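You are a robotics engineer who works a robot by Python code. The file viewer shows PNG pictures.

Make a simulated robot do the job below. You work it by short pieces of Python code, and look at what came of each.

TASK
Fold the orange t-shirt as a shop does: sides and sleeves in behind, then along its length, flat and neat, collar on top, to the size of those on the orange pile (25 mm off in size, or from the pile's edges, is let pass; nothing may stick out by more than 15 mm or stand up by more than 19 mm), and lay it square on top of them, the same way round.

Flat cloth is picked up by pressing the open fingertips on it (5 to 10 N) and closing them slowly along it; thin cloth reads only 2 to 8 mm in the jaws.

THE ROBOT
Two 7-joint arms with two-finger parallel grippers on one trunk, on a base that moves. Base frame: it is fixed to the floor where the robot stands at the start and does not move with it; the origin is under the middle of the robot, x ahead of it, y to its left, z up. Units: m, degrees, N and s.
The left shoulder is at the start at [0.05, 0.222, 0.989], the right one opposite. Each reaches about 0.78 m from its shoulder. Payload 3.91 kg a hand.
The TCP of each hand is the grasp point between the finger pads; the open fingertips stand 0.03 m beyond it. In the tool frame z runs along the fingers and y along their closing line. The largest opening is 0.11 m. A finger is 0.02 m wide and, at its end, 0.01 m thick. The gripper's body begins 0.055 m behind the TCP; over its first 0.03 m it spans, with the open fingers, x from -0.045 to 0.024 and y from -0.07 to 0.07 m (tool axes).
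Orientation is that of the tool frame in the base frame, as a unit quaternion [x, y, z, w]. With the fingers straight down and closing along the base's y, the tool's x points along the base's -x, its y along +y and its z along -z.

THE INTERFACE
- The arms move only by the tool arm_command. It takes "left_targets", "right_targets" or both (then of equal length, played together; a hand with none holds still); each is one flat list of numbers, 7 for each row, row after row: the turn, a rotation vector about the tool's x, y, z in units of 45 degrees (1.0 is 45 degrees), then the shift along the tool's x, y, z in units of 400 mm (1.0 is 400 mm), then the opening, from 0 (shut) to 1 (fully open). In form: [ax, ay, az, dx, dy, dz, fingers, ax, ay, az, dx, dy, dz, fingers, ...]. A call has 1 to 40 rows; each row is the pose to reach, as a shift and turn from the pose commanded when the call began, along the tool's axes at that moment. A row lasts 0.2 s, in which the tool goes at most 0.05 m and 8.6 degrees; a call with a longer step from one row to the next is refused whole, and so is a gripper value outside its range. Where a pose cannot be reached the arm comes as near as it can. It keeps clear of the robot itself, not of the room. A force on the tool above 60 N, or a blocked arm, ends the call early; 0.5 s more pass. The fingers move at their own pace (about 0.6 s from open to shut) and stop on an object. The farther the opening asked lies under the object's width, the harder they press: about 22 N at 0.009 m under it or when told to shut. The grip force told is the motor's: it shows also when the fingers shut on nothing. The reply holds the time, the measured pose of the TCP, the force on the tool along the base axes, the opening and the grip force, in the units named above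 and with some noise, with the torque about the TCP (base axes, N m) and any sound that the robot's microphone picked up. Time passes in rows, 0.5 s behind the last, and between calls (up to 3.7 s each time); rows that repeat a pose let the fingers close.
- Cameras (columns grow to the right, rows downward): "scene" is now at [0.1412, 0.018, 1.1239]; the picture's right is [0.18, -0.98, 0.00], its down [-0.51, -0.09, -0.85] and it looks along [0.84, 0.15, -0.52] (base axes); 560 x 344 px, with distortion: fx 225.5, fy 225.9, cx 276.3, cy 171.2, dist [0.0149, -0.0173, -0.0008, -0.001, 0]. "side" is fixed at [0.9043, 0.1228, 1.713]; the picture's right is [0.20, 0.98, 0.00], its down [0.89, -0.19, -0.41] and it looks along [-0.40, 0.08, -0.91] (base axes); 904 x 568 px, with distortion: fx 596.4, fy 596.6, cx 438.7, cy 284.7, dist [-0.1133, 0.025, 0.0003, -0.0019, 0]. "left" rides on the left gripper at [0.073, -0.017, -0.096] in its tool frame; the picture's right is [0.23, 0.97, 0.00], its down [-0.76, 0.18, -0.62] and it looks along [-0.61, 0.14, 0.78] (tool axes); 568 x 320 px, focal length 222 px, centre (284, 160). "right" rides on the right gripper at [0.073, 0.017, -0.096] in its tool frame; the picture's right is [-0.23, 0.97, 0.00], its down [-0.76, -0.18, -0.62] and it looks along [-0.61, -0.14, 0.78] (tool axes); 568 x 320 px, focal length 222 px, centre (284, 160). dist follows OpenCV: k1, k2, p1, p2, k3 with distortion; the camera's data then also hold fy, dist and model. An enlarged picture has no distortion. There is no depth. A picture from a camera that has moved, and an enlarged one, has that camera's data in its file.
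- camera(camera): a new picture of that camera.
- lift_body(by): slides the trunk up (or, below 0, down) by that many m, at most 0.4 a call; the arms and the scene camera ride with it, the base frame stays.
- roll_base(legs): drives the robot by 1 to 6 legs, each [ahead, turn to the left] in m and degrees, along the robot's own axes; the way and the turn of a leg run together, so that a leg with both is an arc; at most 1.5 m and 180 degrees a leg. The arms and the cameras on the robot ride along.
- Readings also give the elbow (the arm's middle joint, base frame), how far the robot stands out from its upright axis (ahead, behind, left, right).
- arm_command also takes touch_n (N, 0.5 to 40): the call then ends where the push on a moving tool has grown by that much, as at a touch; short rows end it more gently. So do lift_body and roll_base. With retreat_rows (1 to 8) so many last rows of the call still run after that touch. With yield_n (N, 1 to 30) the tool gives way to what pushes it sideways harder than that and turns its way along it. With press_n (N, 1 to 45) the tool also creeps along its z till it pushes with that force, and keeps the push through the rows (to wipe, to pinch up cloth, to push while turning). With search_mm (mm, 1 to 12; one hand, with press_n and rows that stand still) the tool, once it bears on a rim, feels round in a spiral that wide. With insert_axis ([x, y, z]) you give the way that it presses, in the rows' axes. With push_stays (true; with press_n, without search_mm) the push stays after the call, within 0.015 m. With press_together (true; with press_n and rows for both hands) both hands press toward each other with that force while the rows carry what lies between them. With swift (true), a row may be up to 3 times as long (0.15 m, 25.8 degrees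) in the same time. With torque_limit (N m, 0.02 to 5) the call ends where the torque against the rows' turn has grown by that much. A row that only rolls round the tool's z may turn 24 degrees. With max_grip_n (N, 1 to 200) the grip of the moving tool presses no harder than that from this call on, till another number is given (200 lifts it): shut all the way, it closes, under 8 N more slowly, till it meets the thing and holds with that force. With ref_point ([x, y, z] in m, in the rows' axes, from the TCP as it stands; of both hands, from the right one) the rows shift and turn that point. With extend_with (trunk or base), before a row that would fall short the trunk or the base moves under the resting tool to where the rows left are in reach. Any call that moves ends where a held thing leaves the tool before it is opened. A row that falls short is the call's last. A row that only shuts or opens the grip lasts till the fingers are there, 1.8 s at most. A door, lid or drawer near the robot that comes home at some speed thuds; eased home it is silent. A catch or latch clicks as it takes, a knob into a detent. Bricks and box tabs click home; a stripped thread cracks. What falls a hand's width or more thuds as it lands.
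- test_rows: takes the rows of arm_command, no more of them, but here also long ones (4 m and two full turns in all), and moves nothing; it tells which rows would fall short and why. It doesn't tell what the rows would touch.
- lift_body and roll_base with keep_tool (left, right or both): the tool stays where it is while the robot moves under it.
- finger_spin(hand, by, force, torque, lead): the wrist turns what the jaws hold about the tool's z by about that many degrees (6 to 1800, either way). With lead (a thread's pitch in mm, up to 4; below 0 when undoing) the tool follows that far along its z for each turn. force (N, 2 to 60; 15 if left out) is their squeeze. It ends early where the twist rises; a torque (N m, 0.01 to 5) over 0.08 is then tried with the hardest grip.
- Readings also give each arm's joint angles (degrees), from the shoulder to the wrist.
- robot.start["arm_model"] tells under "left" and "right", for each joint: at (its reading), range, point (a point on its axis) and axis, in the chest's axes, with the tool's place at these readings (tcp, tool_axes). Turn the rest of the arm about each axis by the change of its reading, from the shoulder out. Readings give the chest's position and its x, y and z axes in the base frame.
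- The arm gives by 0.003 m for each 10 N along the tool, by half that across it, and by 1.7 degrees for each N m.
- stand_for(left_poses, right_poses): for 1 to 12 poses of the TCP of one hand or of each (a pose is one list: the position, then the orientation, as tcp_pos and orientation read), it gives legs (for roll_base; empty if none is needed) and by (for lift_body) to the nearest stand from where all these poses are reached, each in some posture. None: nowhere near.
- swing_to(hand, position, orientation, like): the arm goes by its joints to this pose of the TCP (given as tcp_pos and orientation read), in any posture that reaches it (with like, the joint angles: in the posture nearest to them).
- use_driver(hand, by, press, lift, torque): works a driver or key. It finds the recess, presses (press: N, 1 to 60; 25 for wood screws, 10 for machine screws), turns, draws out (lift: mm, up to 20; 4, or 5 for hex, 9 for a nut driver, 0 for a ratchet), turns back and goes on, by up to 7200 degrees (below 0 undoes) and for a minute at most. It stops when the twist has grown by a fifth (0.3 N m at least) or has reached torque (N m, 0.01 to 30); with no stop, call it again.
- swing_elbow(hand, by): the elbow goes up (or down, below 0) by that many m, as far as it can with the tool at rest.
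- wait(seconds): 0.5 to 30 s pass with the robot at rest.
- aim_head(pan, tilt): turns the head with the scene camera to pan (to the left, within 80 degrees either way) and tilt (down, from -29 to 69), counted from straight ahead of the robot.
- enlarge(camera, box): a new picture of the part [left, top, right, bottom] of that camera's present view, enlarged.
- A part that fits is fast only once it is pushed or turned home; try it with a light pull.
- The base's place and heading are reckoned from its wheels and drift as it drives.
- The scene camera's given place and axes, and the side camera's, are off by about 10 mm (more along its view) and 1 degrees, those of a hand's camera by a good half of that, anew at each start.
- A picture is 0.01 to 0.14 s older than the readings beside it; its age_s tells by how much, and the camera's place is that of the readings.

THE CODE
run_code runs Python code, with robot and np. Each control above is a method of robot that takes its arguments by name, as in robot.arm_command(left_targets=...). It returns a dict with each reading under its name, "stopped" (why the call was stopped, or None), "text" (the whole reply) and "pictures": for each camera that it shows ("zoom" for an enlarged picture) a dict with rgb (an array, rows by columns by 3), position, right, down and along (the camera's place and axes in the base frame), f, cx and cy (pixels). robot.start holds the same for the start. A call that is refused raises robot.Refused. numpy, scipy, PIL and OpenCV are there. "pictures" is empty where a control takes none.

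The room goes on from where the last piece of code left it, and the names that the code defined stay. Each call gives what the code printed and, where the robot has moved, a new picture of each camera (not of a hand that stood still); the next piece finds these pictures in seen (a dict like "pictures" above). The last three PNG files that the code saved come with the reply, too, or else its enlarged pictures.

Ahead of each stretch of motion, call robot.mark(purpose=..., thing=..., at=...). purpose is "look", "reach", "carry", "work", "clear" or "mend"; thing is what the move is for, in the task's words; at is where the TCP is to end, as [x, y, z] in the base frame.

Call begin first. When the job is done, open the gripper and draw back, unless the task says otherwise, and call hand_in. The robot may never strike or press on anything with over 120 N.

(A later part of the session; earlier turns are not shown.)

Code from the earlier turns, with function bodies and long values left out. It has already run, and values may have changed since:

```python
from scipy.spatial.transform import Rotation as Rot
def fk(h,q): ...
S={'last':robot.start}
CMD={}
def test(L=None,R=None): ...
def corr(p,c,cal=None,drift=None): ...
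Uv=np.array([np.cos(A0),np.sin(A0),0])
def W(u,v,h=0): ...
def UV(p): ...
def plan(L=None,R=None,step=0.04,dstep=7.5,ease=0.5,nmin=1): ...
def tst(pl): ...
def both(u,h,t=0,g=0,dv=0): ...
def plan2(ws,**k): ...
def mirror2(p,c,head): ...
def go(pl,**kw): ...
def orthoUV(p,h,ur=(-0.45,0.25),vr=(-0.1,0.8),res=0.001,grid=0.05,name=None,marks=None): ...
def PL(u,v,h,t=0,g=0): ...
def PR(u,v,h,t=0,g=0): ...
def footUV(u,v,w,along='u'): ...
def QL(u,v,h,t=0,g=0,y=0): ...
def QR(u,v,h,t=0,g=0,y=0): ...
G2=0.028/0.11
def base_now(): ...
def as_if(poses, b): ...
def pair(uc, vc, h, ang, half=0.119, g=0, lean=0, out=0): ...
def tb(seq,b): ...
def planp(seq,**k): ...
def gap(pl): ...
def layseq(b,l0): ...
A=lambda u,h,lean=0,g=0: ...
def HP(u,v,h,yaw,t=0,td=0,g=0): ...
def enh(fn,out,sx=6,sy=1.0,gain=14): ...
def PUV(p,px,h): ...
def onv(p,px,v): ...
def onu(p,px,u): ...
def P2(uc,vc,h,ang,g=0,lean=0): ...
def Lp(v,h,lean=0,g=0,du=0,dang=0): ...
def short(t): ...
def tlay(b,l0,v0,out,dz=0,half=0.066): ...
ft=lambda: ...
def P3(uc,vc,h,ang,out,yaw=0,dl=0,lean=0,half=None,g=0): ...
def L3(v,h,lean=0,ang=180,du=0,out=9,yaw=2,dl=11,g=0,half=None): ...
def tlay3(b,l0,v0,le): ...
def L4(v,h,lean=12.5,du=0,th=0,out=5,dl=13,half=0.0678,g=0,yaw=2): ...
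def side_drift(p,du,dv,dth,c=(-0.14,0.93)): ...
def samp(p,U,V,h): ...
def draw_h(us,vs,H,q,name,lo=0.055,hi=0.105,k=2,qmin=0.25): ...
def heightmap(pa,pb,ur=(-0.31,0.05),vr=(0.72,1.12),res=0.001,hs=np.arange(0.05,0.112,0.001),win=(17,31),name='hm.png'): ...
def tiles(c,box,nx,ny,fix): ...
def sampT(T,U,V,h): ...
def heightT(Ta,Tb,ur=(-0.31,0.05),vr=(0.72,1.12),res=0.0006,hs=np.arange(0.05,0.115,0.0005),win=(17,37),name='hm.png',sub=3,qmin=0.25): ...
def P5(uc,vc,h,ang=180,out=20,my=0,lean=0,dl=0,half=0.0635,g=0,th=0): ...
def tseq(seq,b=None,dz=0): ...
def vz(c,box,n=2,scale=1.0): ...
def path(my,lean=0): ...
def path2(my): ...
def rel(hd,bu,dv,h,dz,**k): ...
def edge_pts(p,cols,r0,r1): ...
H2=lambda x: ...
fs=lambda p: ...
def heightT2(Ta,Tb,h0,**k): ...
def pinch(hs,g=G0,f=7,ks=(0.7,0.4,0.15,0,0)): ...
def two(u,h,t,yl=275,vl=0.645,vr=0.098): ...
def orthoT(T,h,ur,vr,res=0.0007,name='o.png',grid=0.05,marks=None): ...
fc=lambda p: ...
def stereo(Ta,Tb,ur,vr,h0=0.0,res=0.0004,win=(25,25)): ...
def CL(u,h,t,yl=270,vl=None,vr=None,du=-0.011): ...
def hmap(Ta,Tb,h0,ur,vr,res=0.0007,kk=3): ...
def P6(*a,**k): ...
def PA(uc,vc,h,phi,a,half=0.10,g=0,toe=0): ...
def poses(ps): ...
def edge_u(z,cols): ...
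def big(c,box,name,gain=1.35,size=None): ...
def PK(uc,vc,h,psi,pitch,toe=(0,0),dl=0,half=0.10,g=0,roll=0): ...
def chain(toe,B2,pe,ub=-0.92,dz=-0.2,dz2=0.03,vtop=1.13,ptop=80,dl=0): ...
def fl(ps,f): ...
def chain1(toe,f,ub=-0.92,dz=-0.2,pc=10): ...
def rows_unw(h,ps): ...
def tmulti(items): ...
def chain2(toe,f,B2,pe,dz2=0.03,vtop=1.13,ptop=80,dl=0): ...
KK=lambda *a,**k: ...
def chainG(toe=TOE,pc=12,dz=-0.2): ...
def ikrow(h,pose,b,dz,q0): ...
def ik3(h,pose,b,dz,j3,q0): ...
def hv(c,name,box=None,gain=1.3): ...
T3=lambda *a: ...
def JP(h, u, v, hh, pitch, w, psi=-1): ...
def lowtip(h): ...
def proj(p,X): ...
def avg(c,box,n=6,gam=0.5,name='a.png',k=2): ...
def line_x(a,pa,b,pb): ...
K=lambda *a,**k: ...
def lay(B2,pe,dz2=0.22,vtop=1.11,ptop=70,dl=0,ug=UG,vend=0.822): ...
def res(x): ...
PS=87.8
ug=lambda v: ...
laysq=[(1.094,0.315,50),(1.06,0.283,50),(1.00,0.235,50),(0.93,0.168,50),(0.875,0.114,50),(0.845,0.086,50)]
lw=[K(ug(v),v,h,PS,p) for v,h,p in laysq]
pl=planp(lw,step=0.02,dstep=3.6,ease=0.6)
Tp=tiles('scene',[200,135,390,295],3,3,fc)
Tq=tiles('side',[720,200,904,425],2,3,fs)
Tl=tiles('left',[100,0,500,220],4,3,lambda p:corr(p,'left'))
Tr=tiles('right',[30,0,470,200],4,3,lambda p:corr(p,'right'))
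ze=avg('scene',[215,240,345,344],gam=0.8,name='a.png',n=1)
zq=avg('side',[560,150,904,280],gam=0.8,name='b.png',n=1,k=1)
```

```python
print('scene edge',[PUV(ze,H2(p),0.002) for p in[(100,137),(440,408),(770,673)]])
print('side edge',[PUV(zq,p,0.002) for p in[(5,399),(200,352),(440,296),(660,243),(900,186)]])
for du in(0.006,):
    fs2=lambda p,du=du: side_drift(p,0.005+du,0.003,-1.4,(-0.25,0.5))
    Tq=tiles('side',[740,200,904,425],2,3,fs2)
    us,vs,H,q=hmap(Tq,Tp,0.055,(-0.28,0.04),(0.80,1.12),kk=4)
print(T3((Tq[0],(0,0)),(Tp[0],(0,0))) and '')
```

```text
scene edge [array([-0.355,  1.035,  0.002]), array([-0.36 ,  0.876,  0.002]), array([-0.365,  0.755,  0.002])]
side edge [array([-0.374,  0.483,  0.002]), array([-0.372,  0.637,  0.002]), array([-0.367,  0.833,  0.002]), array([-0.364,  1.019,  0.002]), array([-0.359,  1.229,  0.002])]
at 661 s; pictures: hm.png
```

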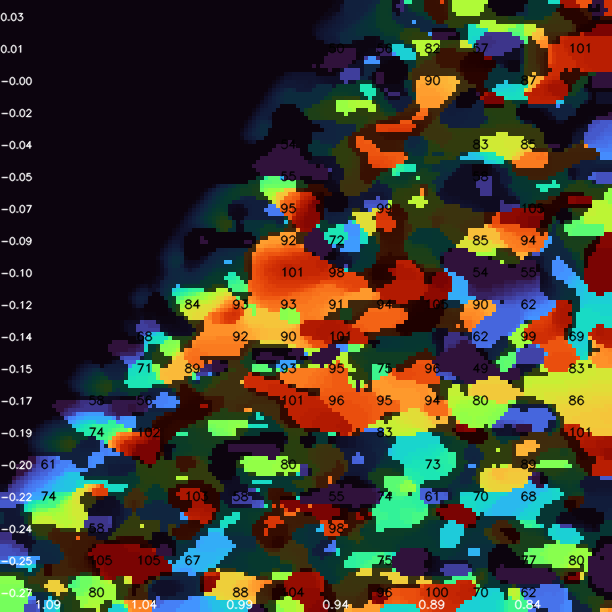

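```python
def fin(pL,pR,v=0.825,h=0.072,u=-0.111,g=0): return K(u,v,h,PS,(pL+pR)/2,dl=(pL-pR)/2,g=g)
def back(ps,d,dh,dp=0,g=0):
    out=[]
    for p,R,_ in ps:
        out.append((p+W(0,-d,dh)-W(0,0,0),R,g))
    return out
for pL,pR in[(50,45),(45,35),(40,30),(35,25),(30,20),(25,15)]:
    f_=fin(pL,pR);print(pL,pR,tseq([f_,back(f_,0.02,0.008),back(f_,0.04,0.014),back(f_,0.06,0.02),back(f_,0.065,0.06)]))
```

```text
50 45 OK
45 35 OK
40 30 l 4, 5 the arm would meet the
35 25 l 3, 4, 5 the arm would meet the
30 20 l 2, 3, 4, 5 the arm would meet the
25 15 l 1, 2, 3, 4, 5 the arm would meet the
at 661 s; pictures: scene, side
```

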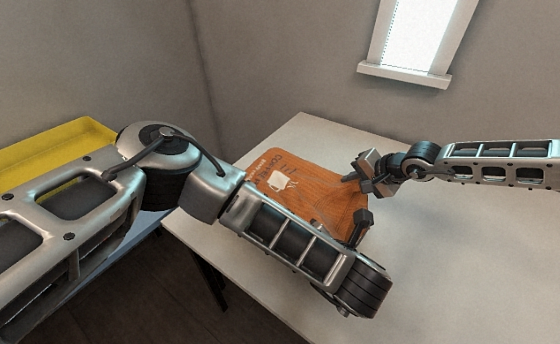

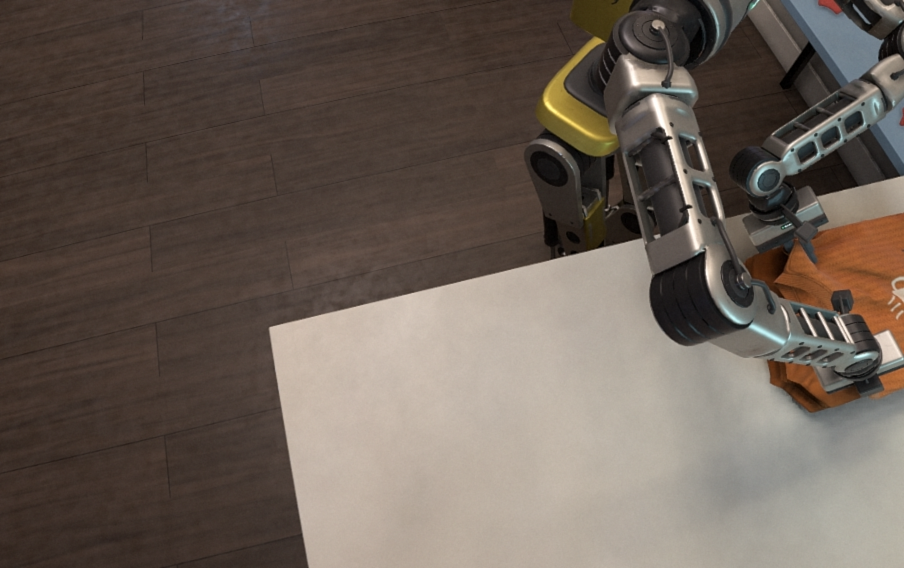

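```python
f_=fin(44,35,v=0.826,h=0.073,u=-0.1105)
for k,h in enumerate(('left','right')):
    p,R,g=f_[k]
    print(h,'body',[np.round(UV(p+R.apply([x,y,-0.055])),3) for x in(-0.045,0.024) for y in(-0.07,0.07)],'tip',min(UV(p+R.apply([x,y,0.03]))[2] for x in(-0.01,0.01) for y in(-0.014,0.014)).round(4))
pl=planp([f_],step=0.007,dstep=3,ease=0.6);print(len(pl['left']),gap(pl))
r=go(pl);ft()
Tp=tiles('scene',[200,135,390,295],3,3,fc)
orthoT(Tp,0.082,(-0.32,0.08),(0.68,1.18),res=0.0005,name='a.png')
fs2=lambda p: side_drift(p,0.0035,0.003,-2.2,(-0.25,0.5))
Tq=tiles('side',[720,200,904,425],2,3,fs2)
orthoT(Tq,0.082,(-0.32,0.08),(0.68,1.18),res=0.0005,name='b.png')
zl=hv('left','c.png',[90,0,500,230],gain=1.2)
```

```text
left body [array([-0.295,  0.845,  0.159]), array([-0.299,  0.748,  0.058]), array([-0.237,  0.818,  0.183]), array([-0.24 ,  0.721,  0.082])] tip 0.0595
right body [array([0.019, 0.706, 0.068]), array([0.022, 0.786, 0.183]), array([-0.049,  0.718,  0.061]), array([-0.046,  0.798,  0.176])] tip 0.0605
6 0.06303074436958099
t 662.8 stopped: None | base [0.2878, 0.618, 35.9] chest [0.2871, 0.6218, 1.1861]
  left [0.6348, 0.7696, 0.8696] F [4.4, 0.0, 7.1] w 0.0092 g 22.6 q [78.3, -19.2, -122.6, 91.5, -141.0, 101.8, 73.5]
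  right [0.8509, 0.7607, 0.8687] F [0.0, 1.6, 2.9] w 0.0083 g 16.3 q [85.3, 53.8, -125.8, 91.6, -100.9, -5.2, -91.2]
   ["left joints allow a turn about the tool's z of: [250.0, -110.0]", "right joints allow a turn about the tool's z of: [260.0, -140.0]", 'stops so far: 2']
[array([-0.2144,  0.83  ,  0.073 ]), array([-0.0066,  0.822 ,  0.073 ])]
at 663 s; pictures: scene, right, left, side, a.png, b.png, c.png
```

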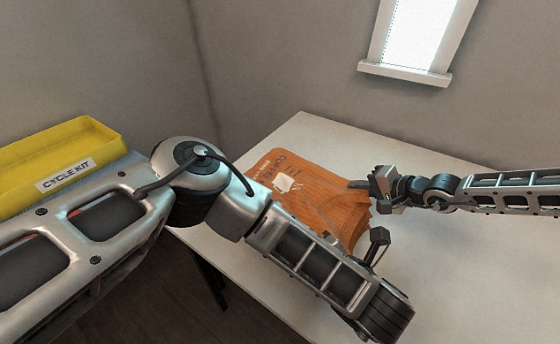

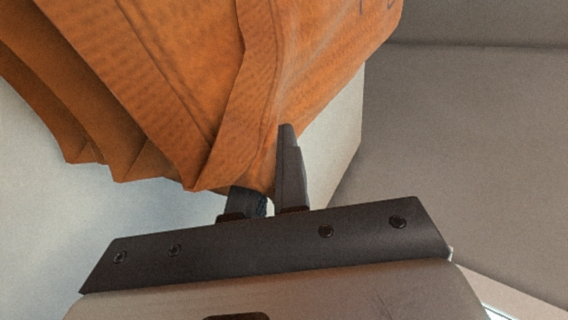

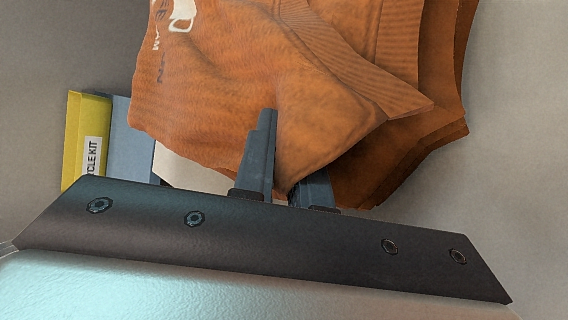

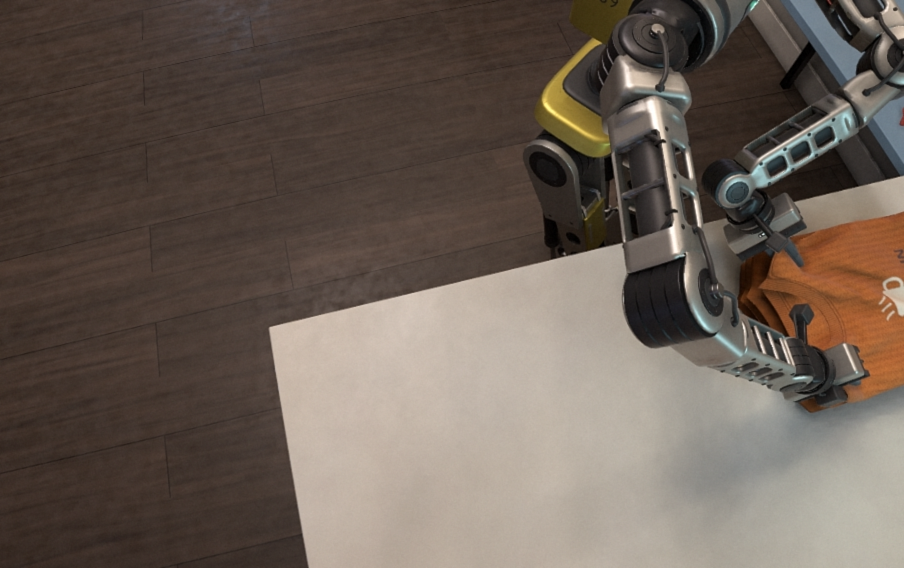

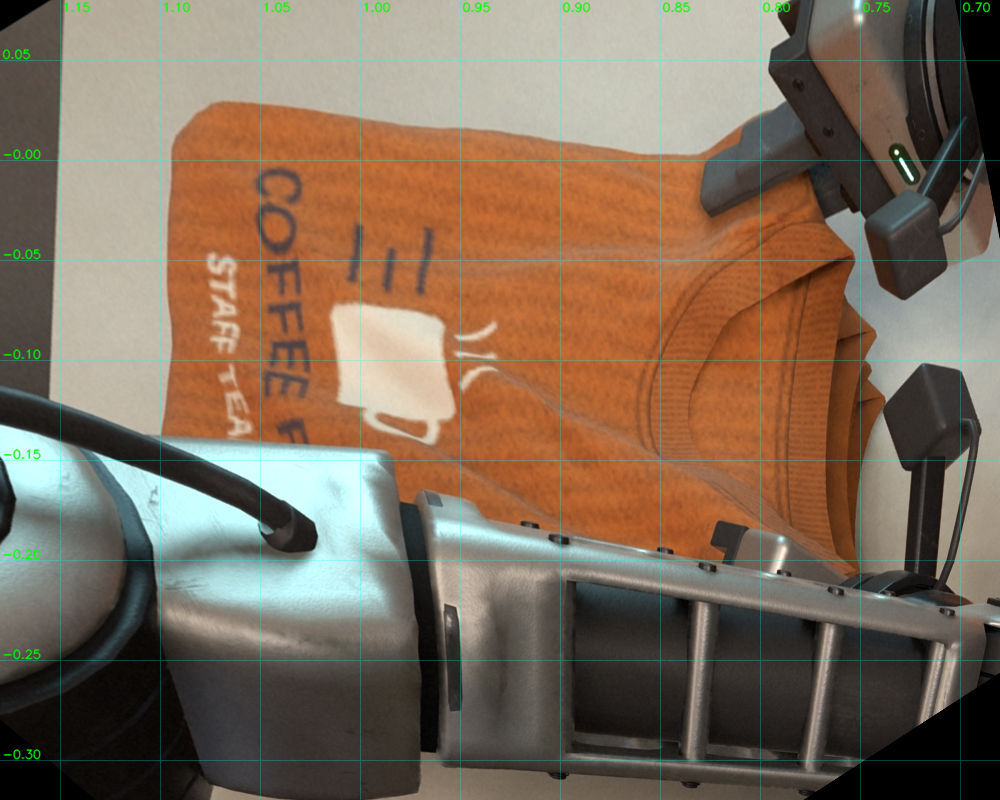

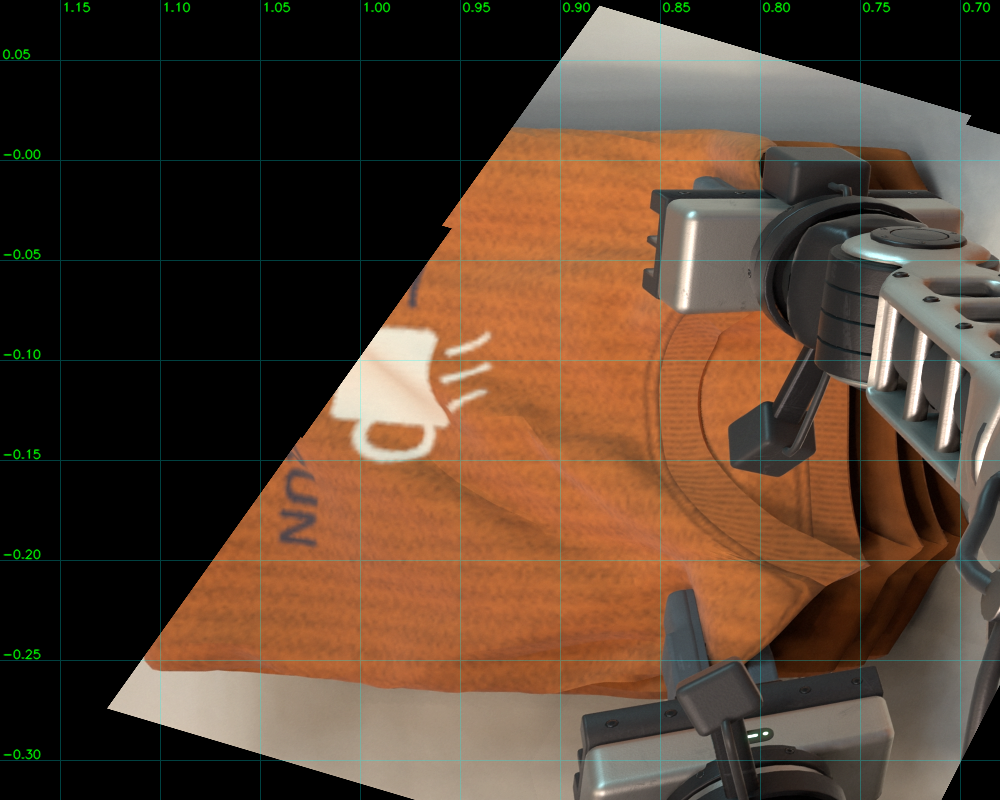

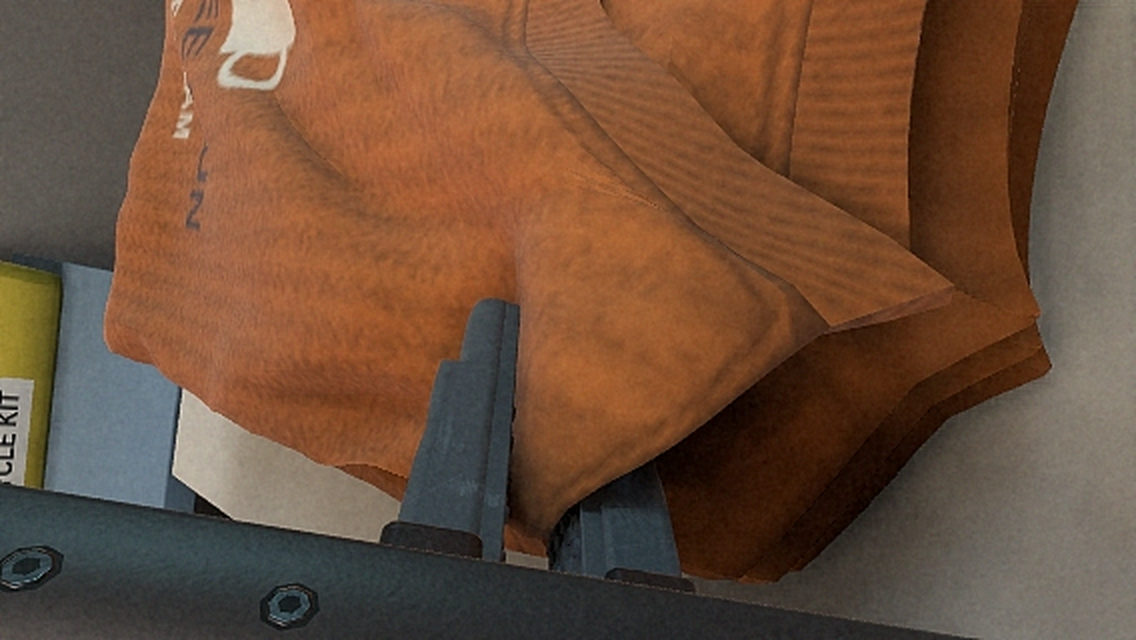

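```python
def opened(ps,w,dv=0,dh=0,du=(0,0)):
    out=[]
    for (p,R,_),d in zip(ps,du):
        y=R.apply([0,1,0]);y=y if y[2]>0 else -y
        out.append((p+y*max(0,w-0.009)/2+W(d,dv,dh)-W(0,0,0),R,w/0.11))
    return out
seq=[opened(f_,0.016,0,0.003),opened(f_,0.026,0,0.004),opened(f_,0.032,0,0.004),opened(f_,0.032,-0.005,0.004)]
for d in(0.013,0.023,0.034,0.045,0.056): seq.append(opened(f_,0.032,-d,0.004+d*0.08))
seq+=[opened(f_,0.032,-0.066,0.013),opened(f_,0.032,-0.072,0.026),opened(f_,0.032,-0.073,0.045),opened(f_,0.032,-0.073,0.06)]
pl={'left':[s[0] for s in seq],'right':[s[1] for s in seq]};print(tseq(seq),gap(pl))
robot.mark(purpose='clear',thing='orange t-shirt',at=[float(x) for x in seq[-1][0][0]])
r=go(pl);ft()
Tp=tiles('scene',[200,135,390,295],3,3,fc)
orthoT(Tp,0.082,(-0.32,0.08),(0.68,1.18),res=0.0005,name='a.png')
Tq=tiles('side',[720,200,904,425],2,3,fs2)
orthoT(Tq,0.082,(-0.32,0.08),(0.68,1.18),res=0.0005,name='b.png')
```

```text
l 11, 13 the arm would meet the 0.06379134277179863
NOT RUN: left hand would fall short: row 11, 13 (row 11: the arm would meet the robot's body; short by 0.011 m and 0.0 degrees; the last pose is in reach with the trunk moved by -0.2 m; with extend_with the robot looks for a place from which the rows are in reach)
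[array([-0.2144,  0.83  ,  0.073 ]), array([-0.0066,  0.822 ,  0.073 ])]
at 663 s; pictures: scene, side, a.png, b.png
```

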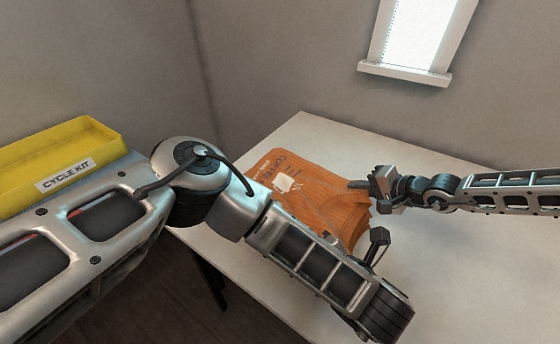

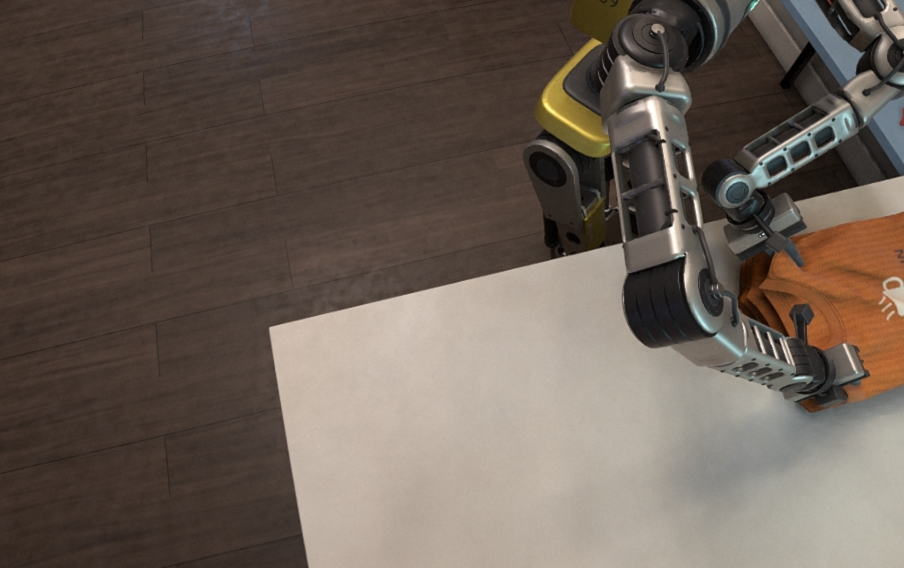

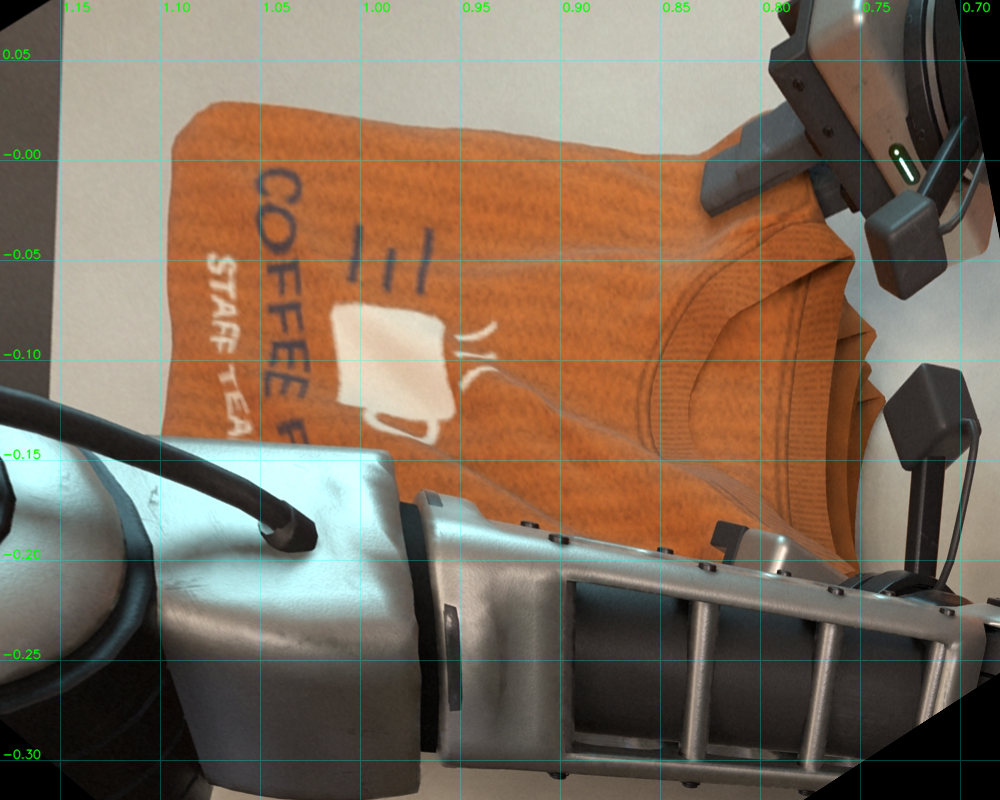

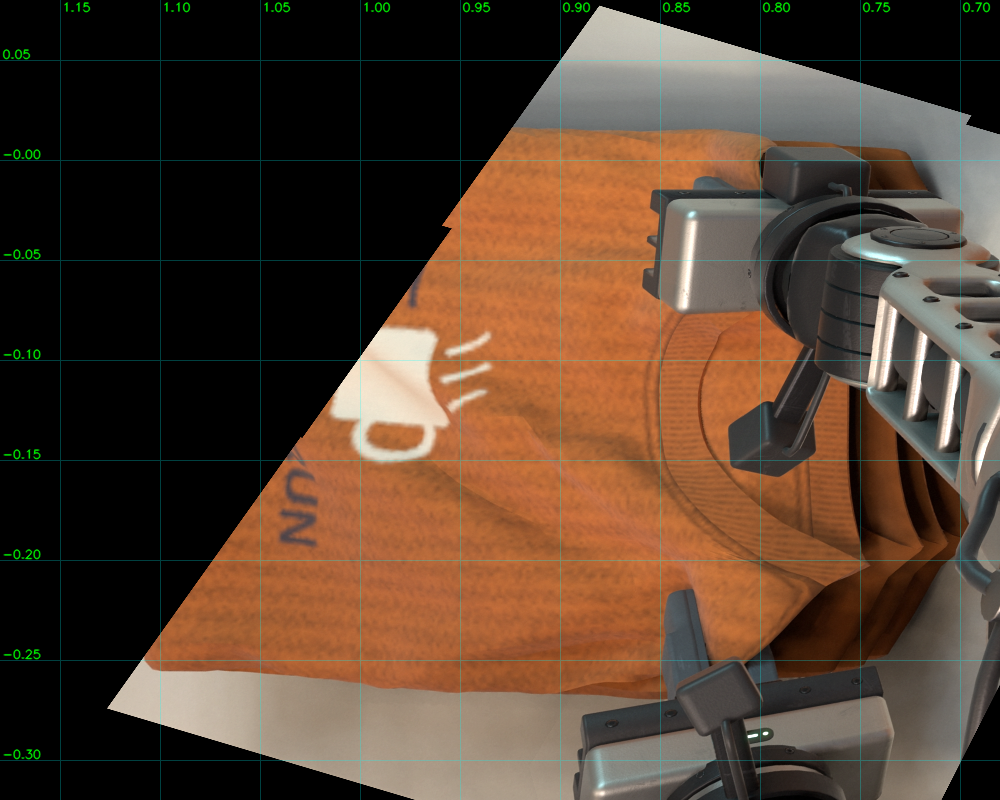

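```python
F=lambda a,b:fin(a,b,v=0.826,h=0.073,u=-0.1105)
seq=[opened(f_,0.016,0,0.003),opened(f_,0.026,0,0.004),opened(f_,0.032,0,0.004),opened(f_,0.032,-0.005,0.004)]
for d in(0.013,0.023,0.034): seq.append(opened(f_,0.032,-d,0.004+d*0.08,du=(-d*0.15,0)))
seq+=[opened(F(45,35),0.032,-0.045,0.007,du=(-0.007,0)),opened(F(47,36),0.032,-0.056,0.008,du=(-0.009,0)),opened(F(51,38),0.032,-0.067,0.012,du=(-0.012,0)),opened(F(56,42),0.032,-0.075,0.024,du=(-0.016,0)),opened(F(62,47),0.032,-0.078,0.045,du=(-0.02,0)),opened(F(66,51),0.032,-0.078,0.062,du=(-0.022,0))]
pl={'left':[s[0] for s in seq],'right':[s[1] for s in seq]};print(tseq(seq),gap(pl))
robot.mark(purpose='clear',thing='orange t-shirt',at=[float(x) for x in seq[-1][0][0]])
r=go(pl);ft()
if r:
    Tp=tiles('scene',[200,135,390,295],3,3,fc)
    orthoT(Tp,0.082,(-0.32,0.08),(0.68,1.18),res=0.0005,name='a.png')
    Tq=tiles('side',[720,200,904,425],2,3,fs2)
    orthoT(Tq,0.082,(-0.32,0.08),(0.68,1.18),res=0.0005,name='b.png')
```

```text
r 11, 12, 13 joint 3 at its end  0.06379134277179863
NOT RUN: right hand would fall short: row 11, 12, 13 (row 11: joint 3 at its end (1 is at the shoulder); short by 0.004 m and 1.0 degrees; another posture of the arm reaches the last pose; with extend_with the robot looks for a place from which the rows are in reach)
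[array([-0.2144,  0.83  ,  0.073 ]), array([-0.0066,  0.822 ,  0.073 ])]
at 663 s; pictures: scene, side
```

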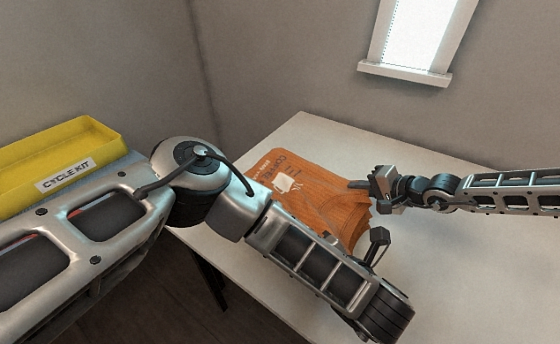

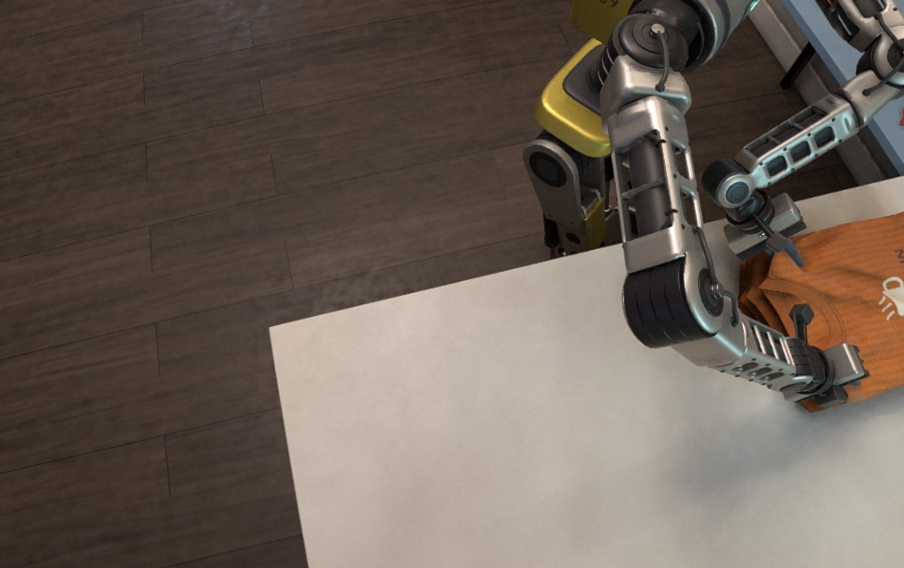

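```python
seq=seq[:7]+[opened(F(45,35),0.032,-0.045,0.007,du=(-0.007,0)),opened(F(47,35),0.032,-0.056,0.008,du=(-0.009,0)),opened(F(51,35),0.032,-0.067,0.012,du=(-0.012,0)),opened(F(56,35),0.032,-0.075,0.024,du=(-0.016,0)),opened(F(62,35),0.032,-0.078,0.045,du=(-0.02,0)),opened(F(66,35),0.032,-0.078,0.062,du=(-0.022,0))]
pl={'left':[s[0] for s in seq],'right':[s[1] for s in seq]};print(tseq(seq),gap(pl))
robot.mark(purpose='clear',thing='orange t-shirt',at=[float(x) for x in seq[-1][0][0]])
r=go(pl);ft()
if r:
    Tp=tiles('scene',[200,135,390,295],3,3,fc)
    orthoT(Tp,0.082,(-0.32,0.08),(0.68,1.18),res=0.0005,name='a.png')
    Tq=tiles('side',[720,200,904,425],2,3,fs2)
    orthoT(Tq,0.082,(-0.32,0.08),(0.68,1.18),res=0.0005,name='b.png')
```

```text
OK 0.06379134277179863
t 666.1 stopped: None | base [0.2878, 0.618, 35.9] chest [0.2875, 0.6216, 1.1854]
  left [0.6149, 0.7082, 0.9403] F [1.6, -1.4, 0.2] w 0.0323 g 0.0 q [79.7, -13.5, -102.7, 105.6, -135.4, 101.9, 76.4]
  right [0.8538, 0.6893, 0.939] F [0.2, 0.7, 0.1] w 0.0317 g 0.0 q [113.2, 66.3, -147.8, 104.3, -157.2, -6.9, -33.8]
   ["left joints allow a turn about the tool's z of: [260.0, -120.0]", "right joints allow a turn about the tool's z of: [200.0, -140.0]", 'stops so far: 2']
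[array([-0.236 ,  0.7625,  0.1397]), array([-0.0063,  0.7506,  0.1444])]
at 666 s; pictures: scene, right, left, side, a.png, b.png
```

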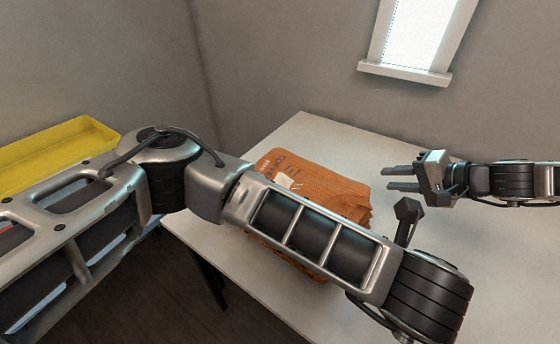

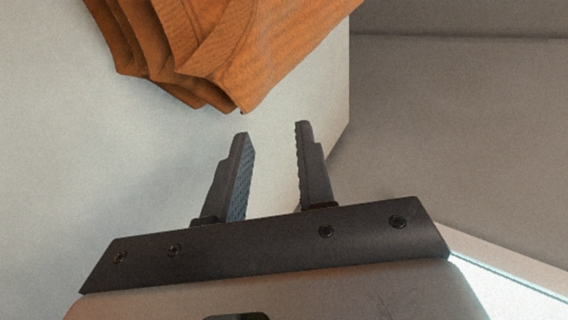

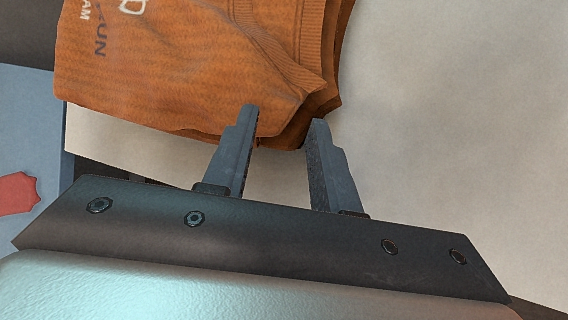

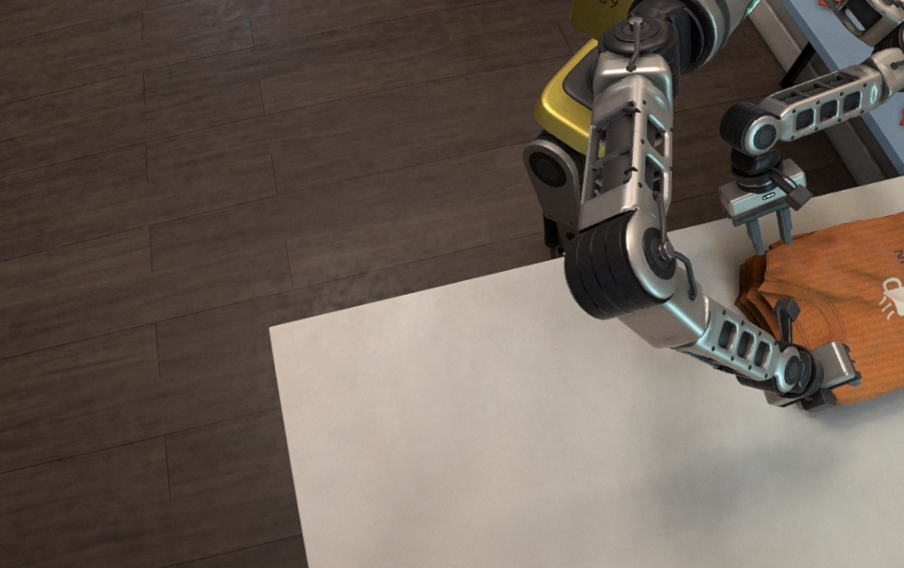

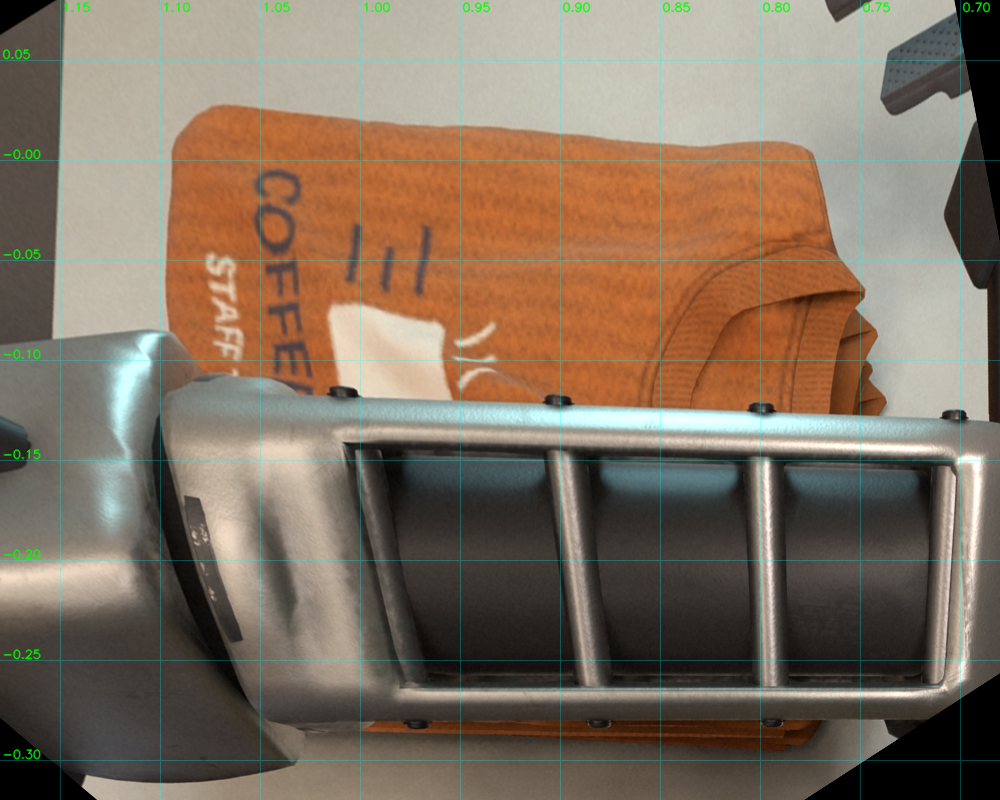

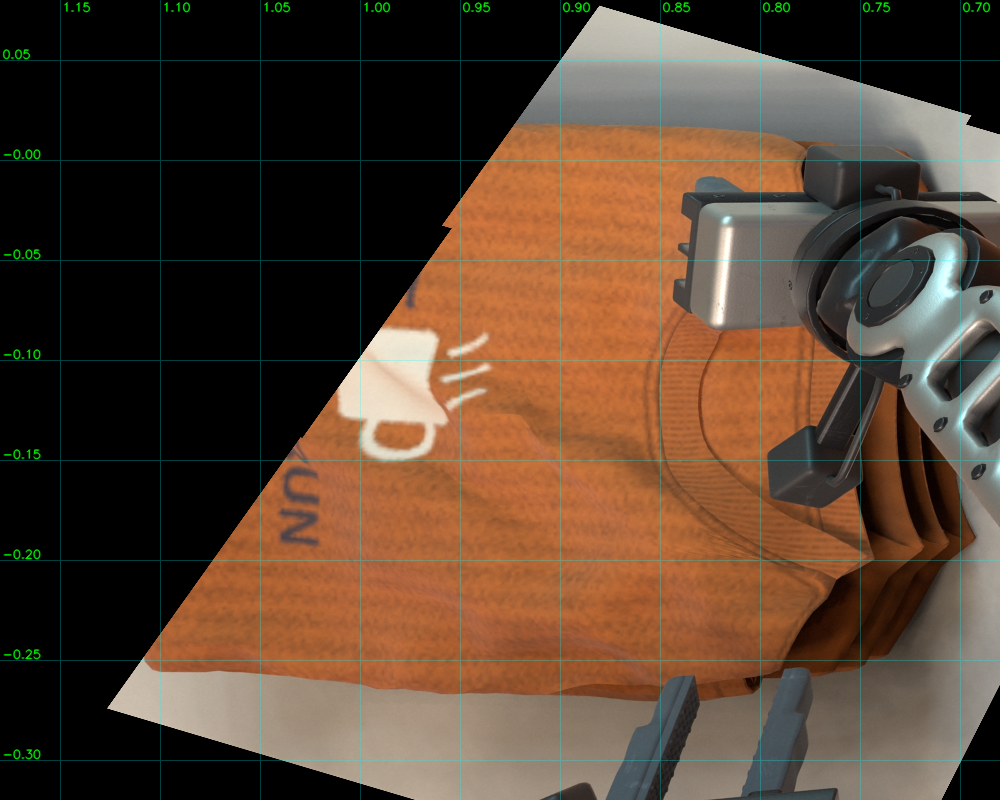

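```python
Tl=tiles('left',[45,0,365,160],5,3,lambda p:corr(p,'left'))
Tr=tiles('right',[75,0,375,120],4,2,lambda p:corr(p,'right'))
orthoT(Tl,0.082,(-0.32,0.08),(0.68,1.18),res=0.0005,name='c.png')
def cur(h,du,dv,dh,Rz=0,g=G2):
    p,R,_=CMD[h];return (p+W(du,dv,dh)-W(0,0,0),Rot.from_euler('z',Rz,degrees=True)*R,g)
L=[cur('left',-0.03,0.10,0.05,-15),HP(-0.31,1.06,0.20,150,15,20,G2),HP(-0.39,1.15,0.19,140,15,30,G2)]
R=[cur('right',0.0,-0.05,0.01,-10),cur('right',0.0,-0.13,0.02,-25),cur('right',-0.01,-0.2,0.02,-35)]
pl=plan(L,R,step=0.04,dstep=7);print(len(pl['left']),gap(pl));tst(pl)
```

```text
13 0.11923922461208249
right hand would fall short: row 2, 3, 4, 5, 6, 7, 8, 9, 10 (row 2: joint 3, 5 at its end (1 is at the shoulder); short by 0.013 m and 2.0 degrees; another posture of the arm reaches the last pose; with extend_with the robot looks for a place from which the rows are in reach)
at 666 s; pictures: scene, side, c.png
```

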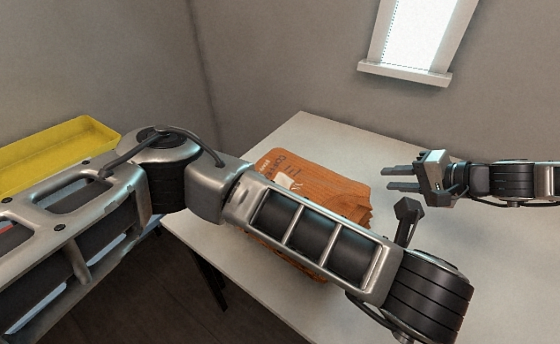

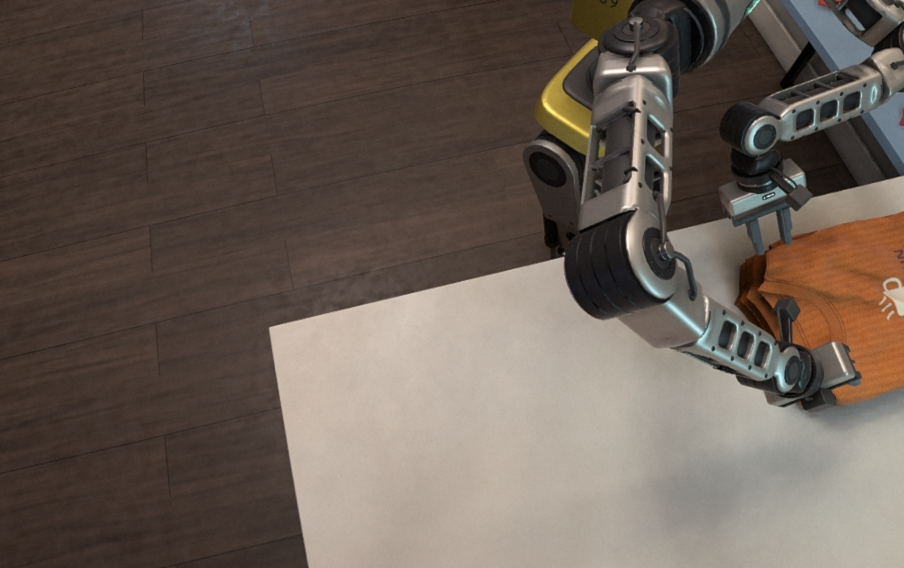

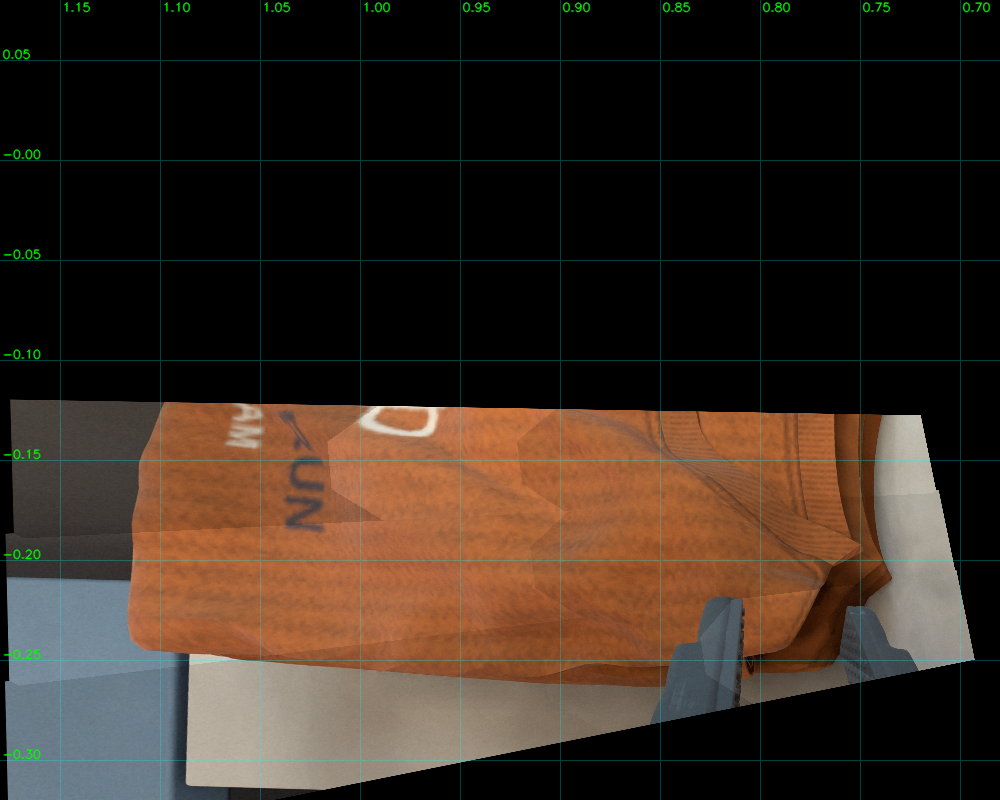

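```python
def curR(du,dv,dh,Rz,dp):
    p,R,_=CMD['right'];return (p+W(du,dv,dh)-W(0,0,0),Rot.from_euler('z',Rz,degrees=True)*Rot.from_rotvec(-np.array(Uv)*np.radians(dp))*R,G2)
opts={}
for Rz in(0,20,40,-30):
    for dp in(0,-15,25):
        for du in(0,-0.08):
            R=[curR(du*x,-0.2*x,0.02*x,Rz*x,dp*x) for x in(0.3,0.65,1)]
            p=plan(R=R,step=0.04,dstep=7);t=short(test(None,p['right']));opts[(Rz,dp,du)]=R
            print(Rz,dp,du,t)
```

```text
0 0 0 r 1, 2, 3, 4, 5, 6 joint 3, 5 at its end 
0 0 -0.08 r 1, 2, 3, 4, 5, 6 joint 3, 5 at its end 
0 -15 0 r 1, 2, 3, 4, 5, 6 joint 3, 5 at its end 
0 -15 -0.08 r 1, 2, 3, 4, 5, 6 joint 3, 5 at its end 
0 25 0 r 1, 2, 3, 4, 5, 6 joint 3, 5 at its end 
0 25 -0.08 r 1, 2, 3, 4, 5, 6 joint 3, 5 at its end 
20 0 0 r 1, 2, 3, 4, 5, 6 joint 3, 5 at its end 
20 0 -0.08 r 1, 2, 3, 4, 5, 6 joint 3, 5 at its end 
20 -15 0 r 1, 2, 3, 4, 5, 6 joint 3, 5 at its end 
20 -15 -0.08 r 1, 2, 3, 4, 5, 6 joint 3, 5 at its end 
20 25 0 r 1, 2, 3, 4, 5, 6 joint 3, 5 at its end 
20 25 -0.08 r 1, 2, 3, 4, 5, 6 joint 3, 5 at its end 
40 0 0 r 1, 2, 3, 4, 5, 6 joint 3, 5 at its end 
40 0 -0.08 r 1, 2, 3, 4, 5, 6 joint 3, 5 at its end 
40 -15 0 r 1, 2, 3, 4, 5, 6, 7 joint 3, 5 at its end 
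40 -15 -0.08 r 1, 2, 3, 4, 5, 6, 7 joint 3, 5 at its end 
40 25 0 r 1, 2, 3, 4, 5, 6, 7, 8 joint 3, 5 at its end 
40 25 -0.08 r 1, 2, 3, 4, 5, 6, 7, 8 joint 3, 5 at its end 
-30 0 0 r 1, 2, 3, 4, 5, 6 joint 3, 5 at its end 
-30 0 -0.08 r 1, 2, 3, 4, 5, 6 joint 3, 5 at its end 
-30 -15 0 r 3, 4 joint 3, 5 at its end 
-30 -15 -0.08 r 2, 3 joint 3, 5 at its end 
-30 25 0 r 1, 2, 3, 4, 5, 6 joint 3, 5 at its end 
-30 25 -0.08 r 1, 2, 3, 4, 5, 6 joint 3, 5 at its end
at 666 s; pictures: scene, side
```

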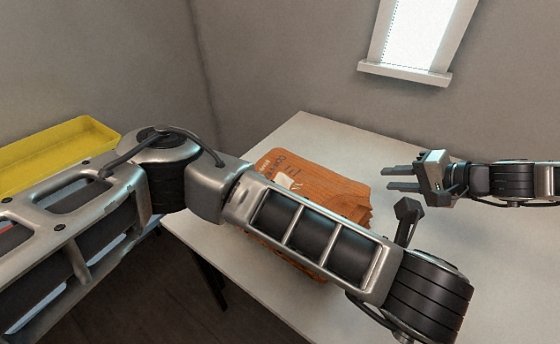

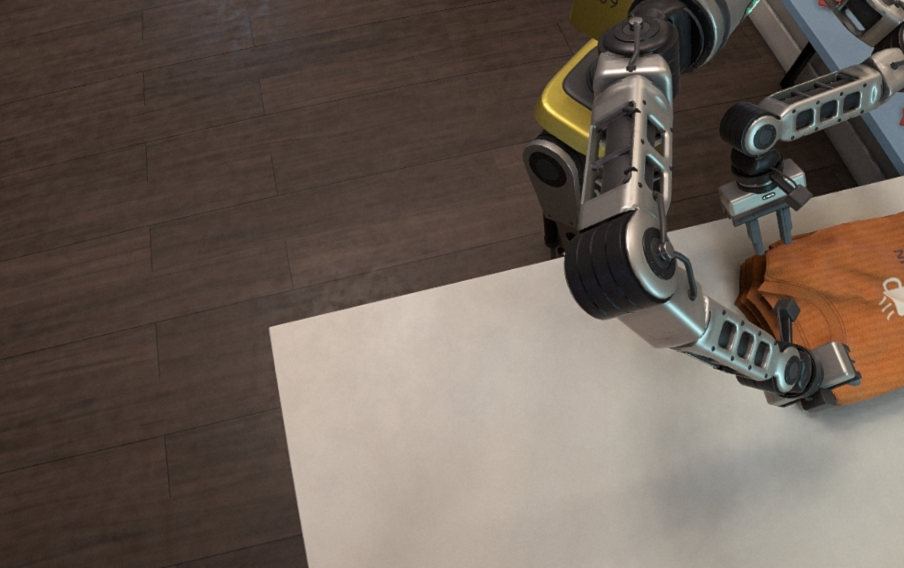

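```python
ch=np.array(S['last']['chest position']);hd=S['last']['robot x, y, heading'][2];q0=np.array(S['last']['right_joint angles'])
Rc=Rot.from_euler('z',hd,degrees=True)
def wfk(h,q):
    t,Rm,pts=fk(h,q);return ch+Rc.apply(t),Rc*Rot.from_matrix(Rm)
q1=np.array([95,72,-110,100,-90,35,-80.])
for x in np.linspace(0,1,6):
    p,R=wfk('right',q0+(q1-q0)*x);print(np.round(UV(p+R.apply([0,0,0.03])),3),np.round(R.apply([0,0,1]),2),np.round(UV(p+R.apply([0.073,0.017,-0.096])),3))
p1,R1=wfk('right',q1)
pl=plan(L=L,step=0.04,dstep=7)
robot.mark(purpose='clear',thing='orange t-shirt',at=[float(x) for x in L[-1][0]])
r=go(pl)
```

```text
[-0.007  0.747  0.145] [ 0.19  0.8  -0.57] [-0.105  0.67   0.222]
[0.028 0.747 0.158] [ 0.32  0.77 -0.55] [-0.081  0.686  0.234]
[0.053 0.739 0.164] [ 0.41  0.7  -0.58] [-0.062  0.695  0.244]
[0.063 0.727 0.164] [ 0.43  0.64 -0.64] [-0.048  0.698  0.255]
[0.059 0.718 0.163] [ 0.38  0.59 -0.71] [-0.042  0.697  0.267]
[0.043 0.713 0.166] [ 0.27  0.58 -0.77] [-0.043  0.694  0.283]
t 669.1 stopped: None | base [0.2878, 0.618, 35.9] chest [0.2876, 0.6215, 1.1855]
  left [0.457, 1.0967, 0.9955] F [1.7, -2.8, 0.5] w 0.0294 g 0.1 q [97.5, 70.3, -100.0, 120.6, -100.2, 75.7, -22.6]
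   ["left joints allow a turn about the tool's z of: [150.0, -190.0]", 'stops so far: 2']
at 669 s; pictures: scene, left, side
```

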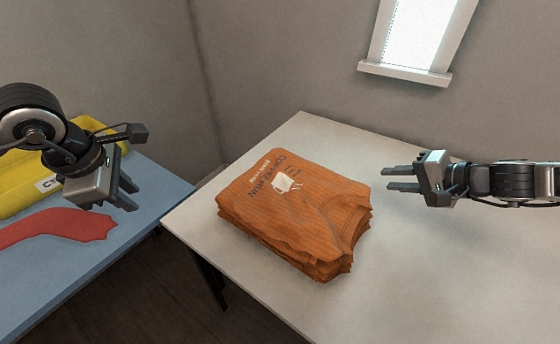

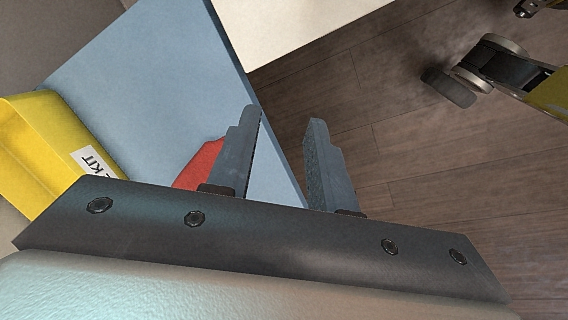

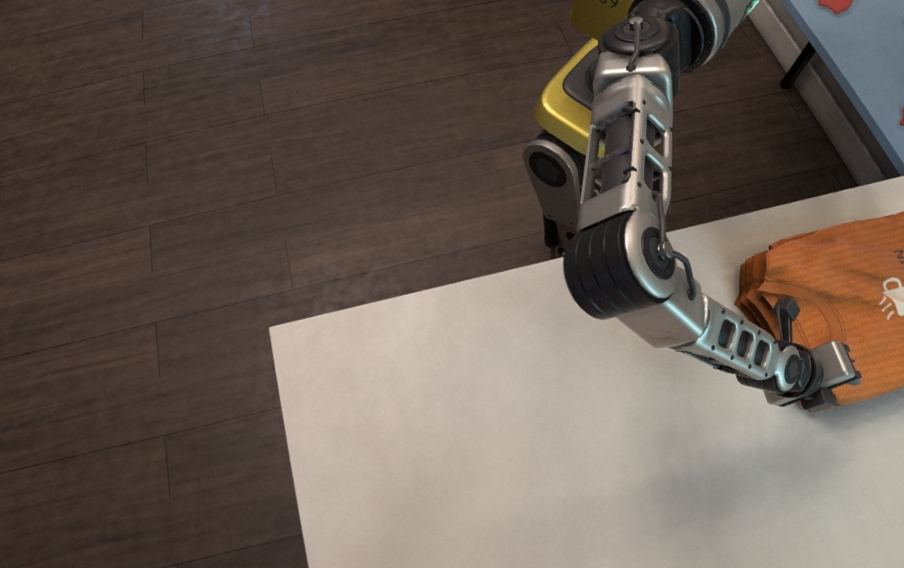

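```python
Tp=tiles('scene',[205,138,385,292],4,4,fc)
orthoT(Tp,0.082,(-0.32,0.08),(0.68,1.18),res=0.0005,name='a.png')
zs=avg('scene',[205,140,385,290],gam=0.85,name='b.png',n=3)
zq=avg('side',[730,200,904,420],gam=0.8,name='c.png',n=3,k=1)
```

```text
at 669 s; pictures: a.png, b.png, c.png
```

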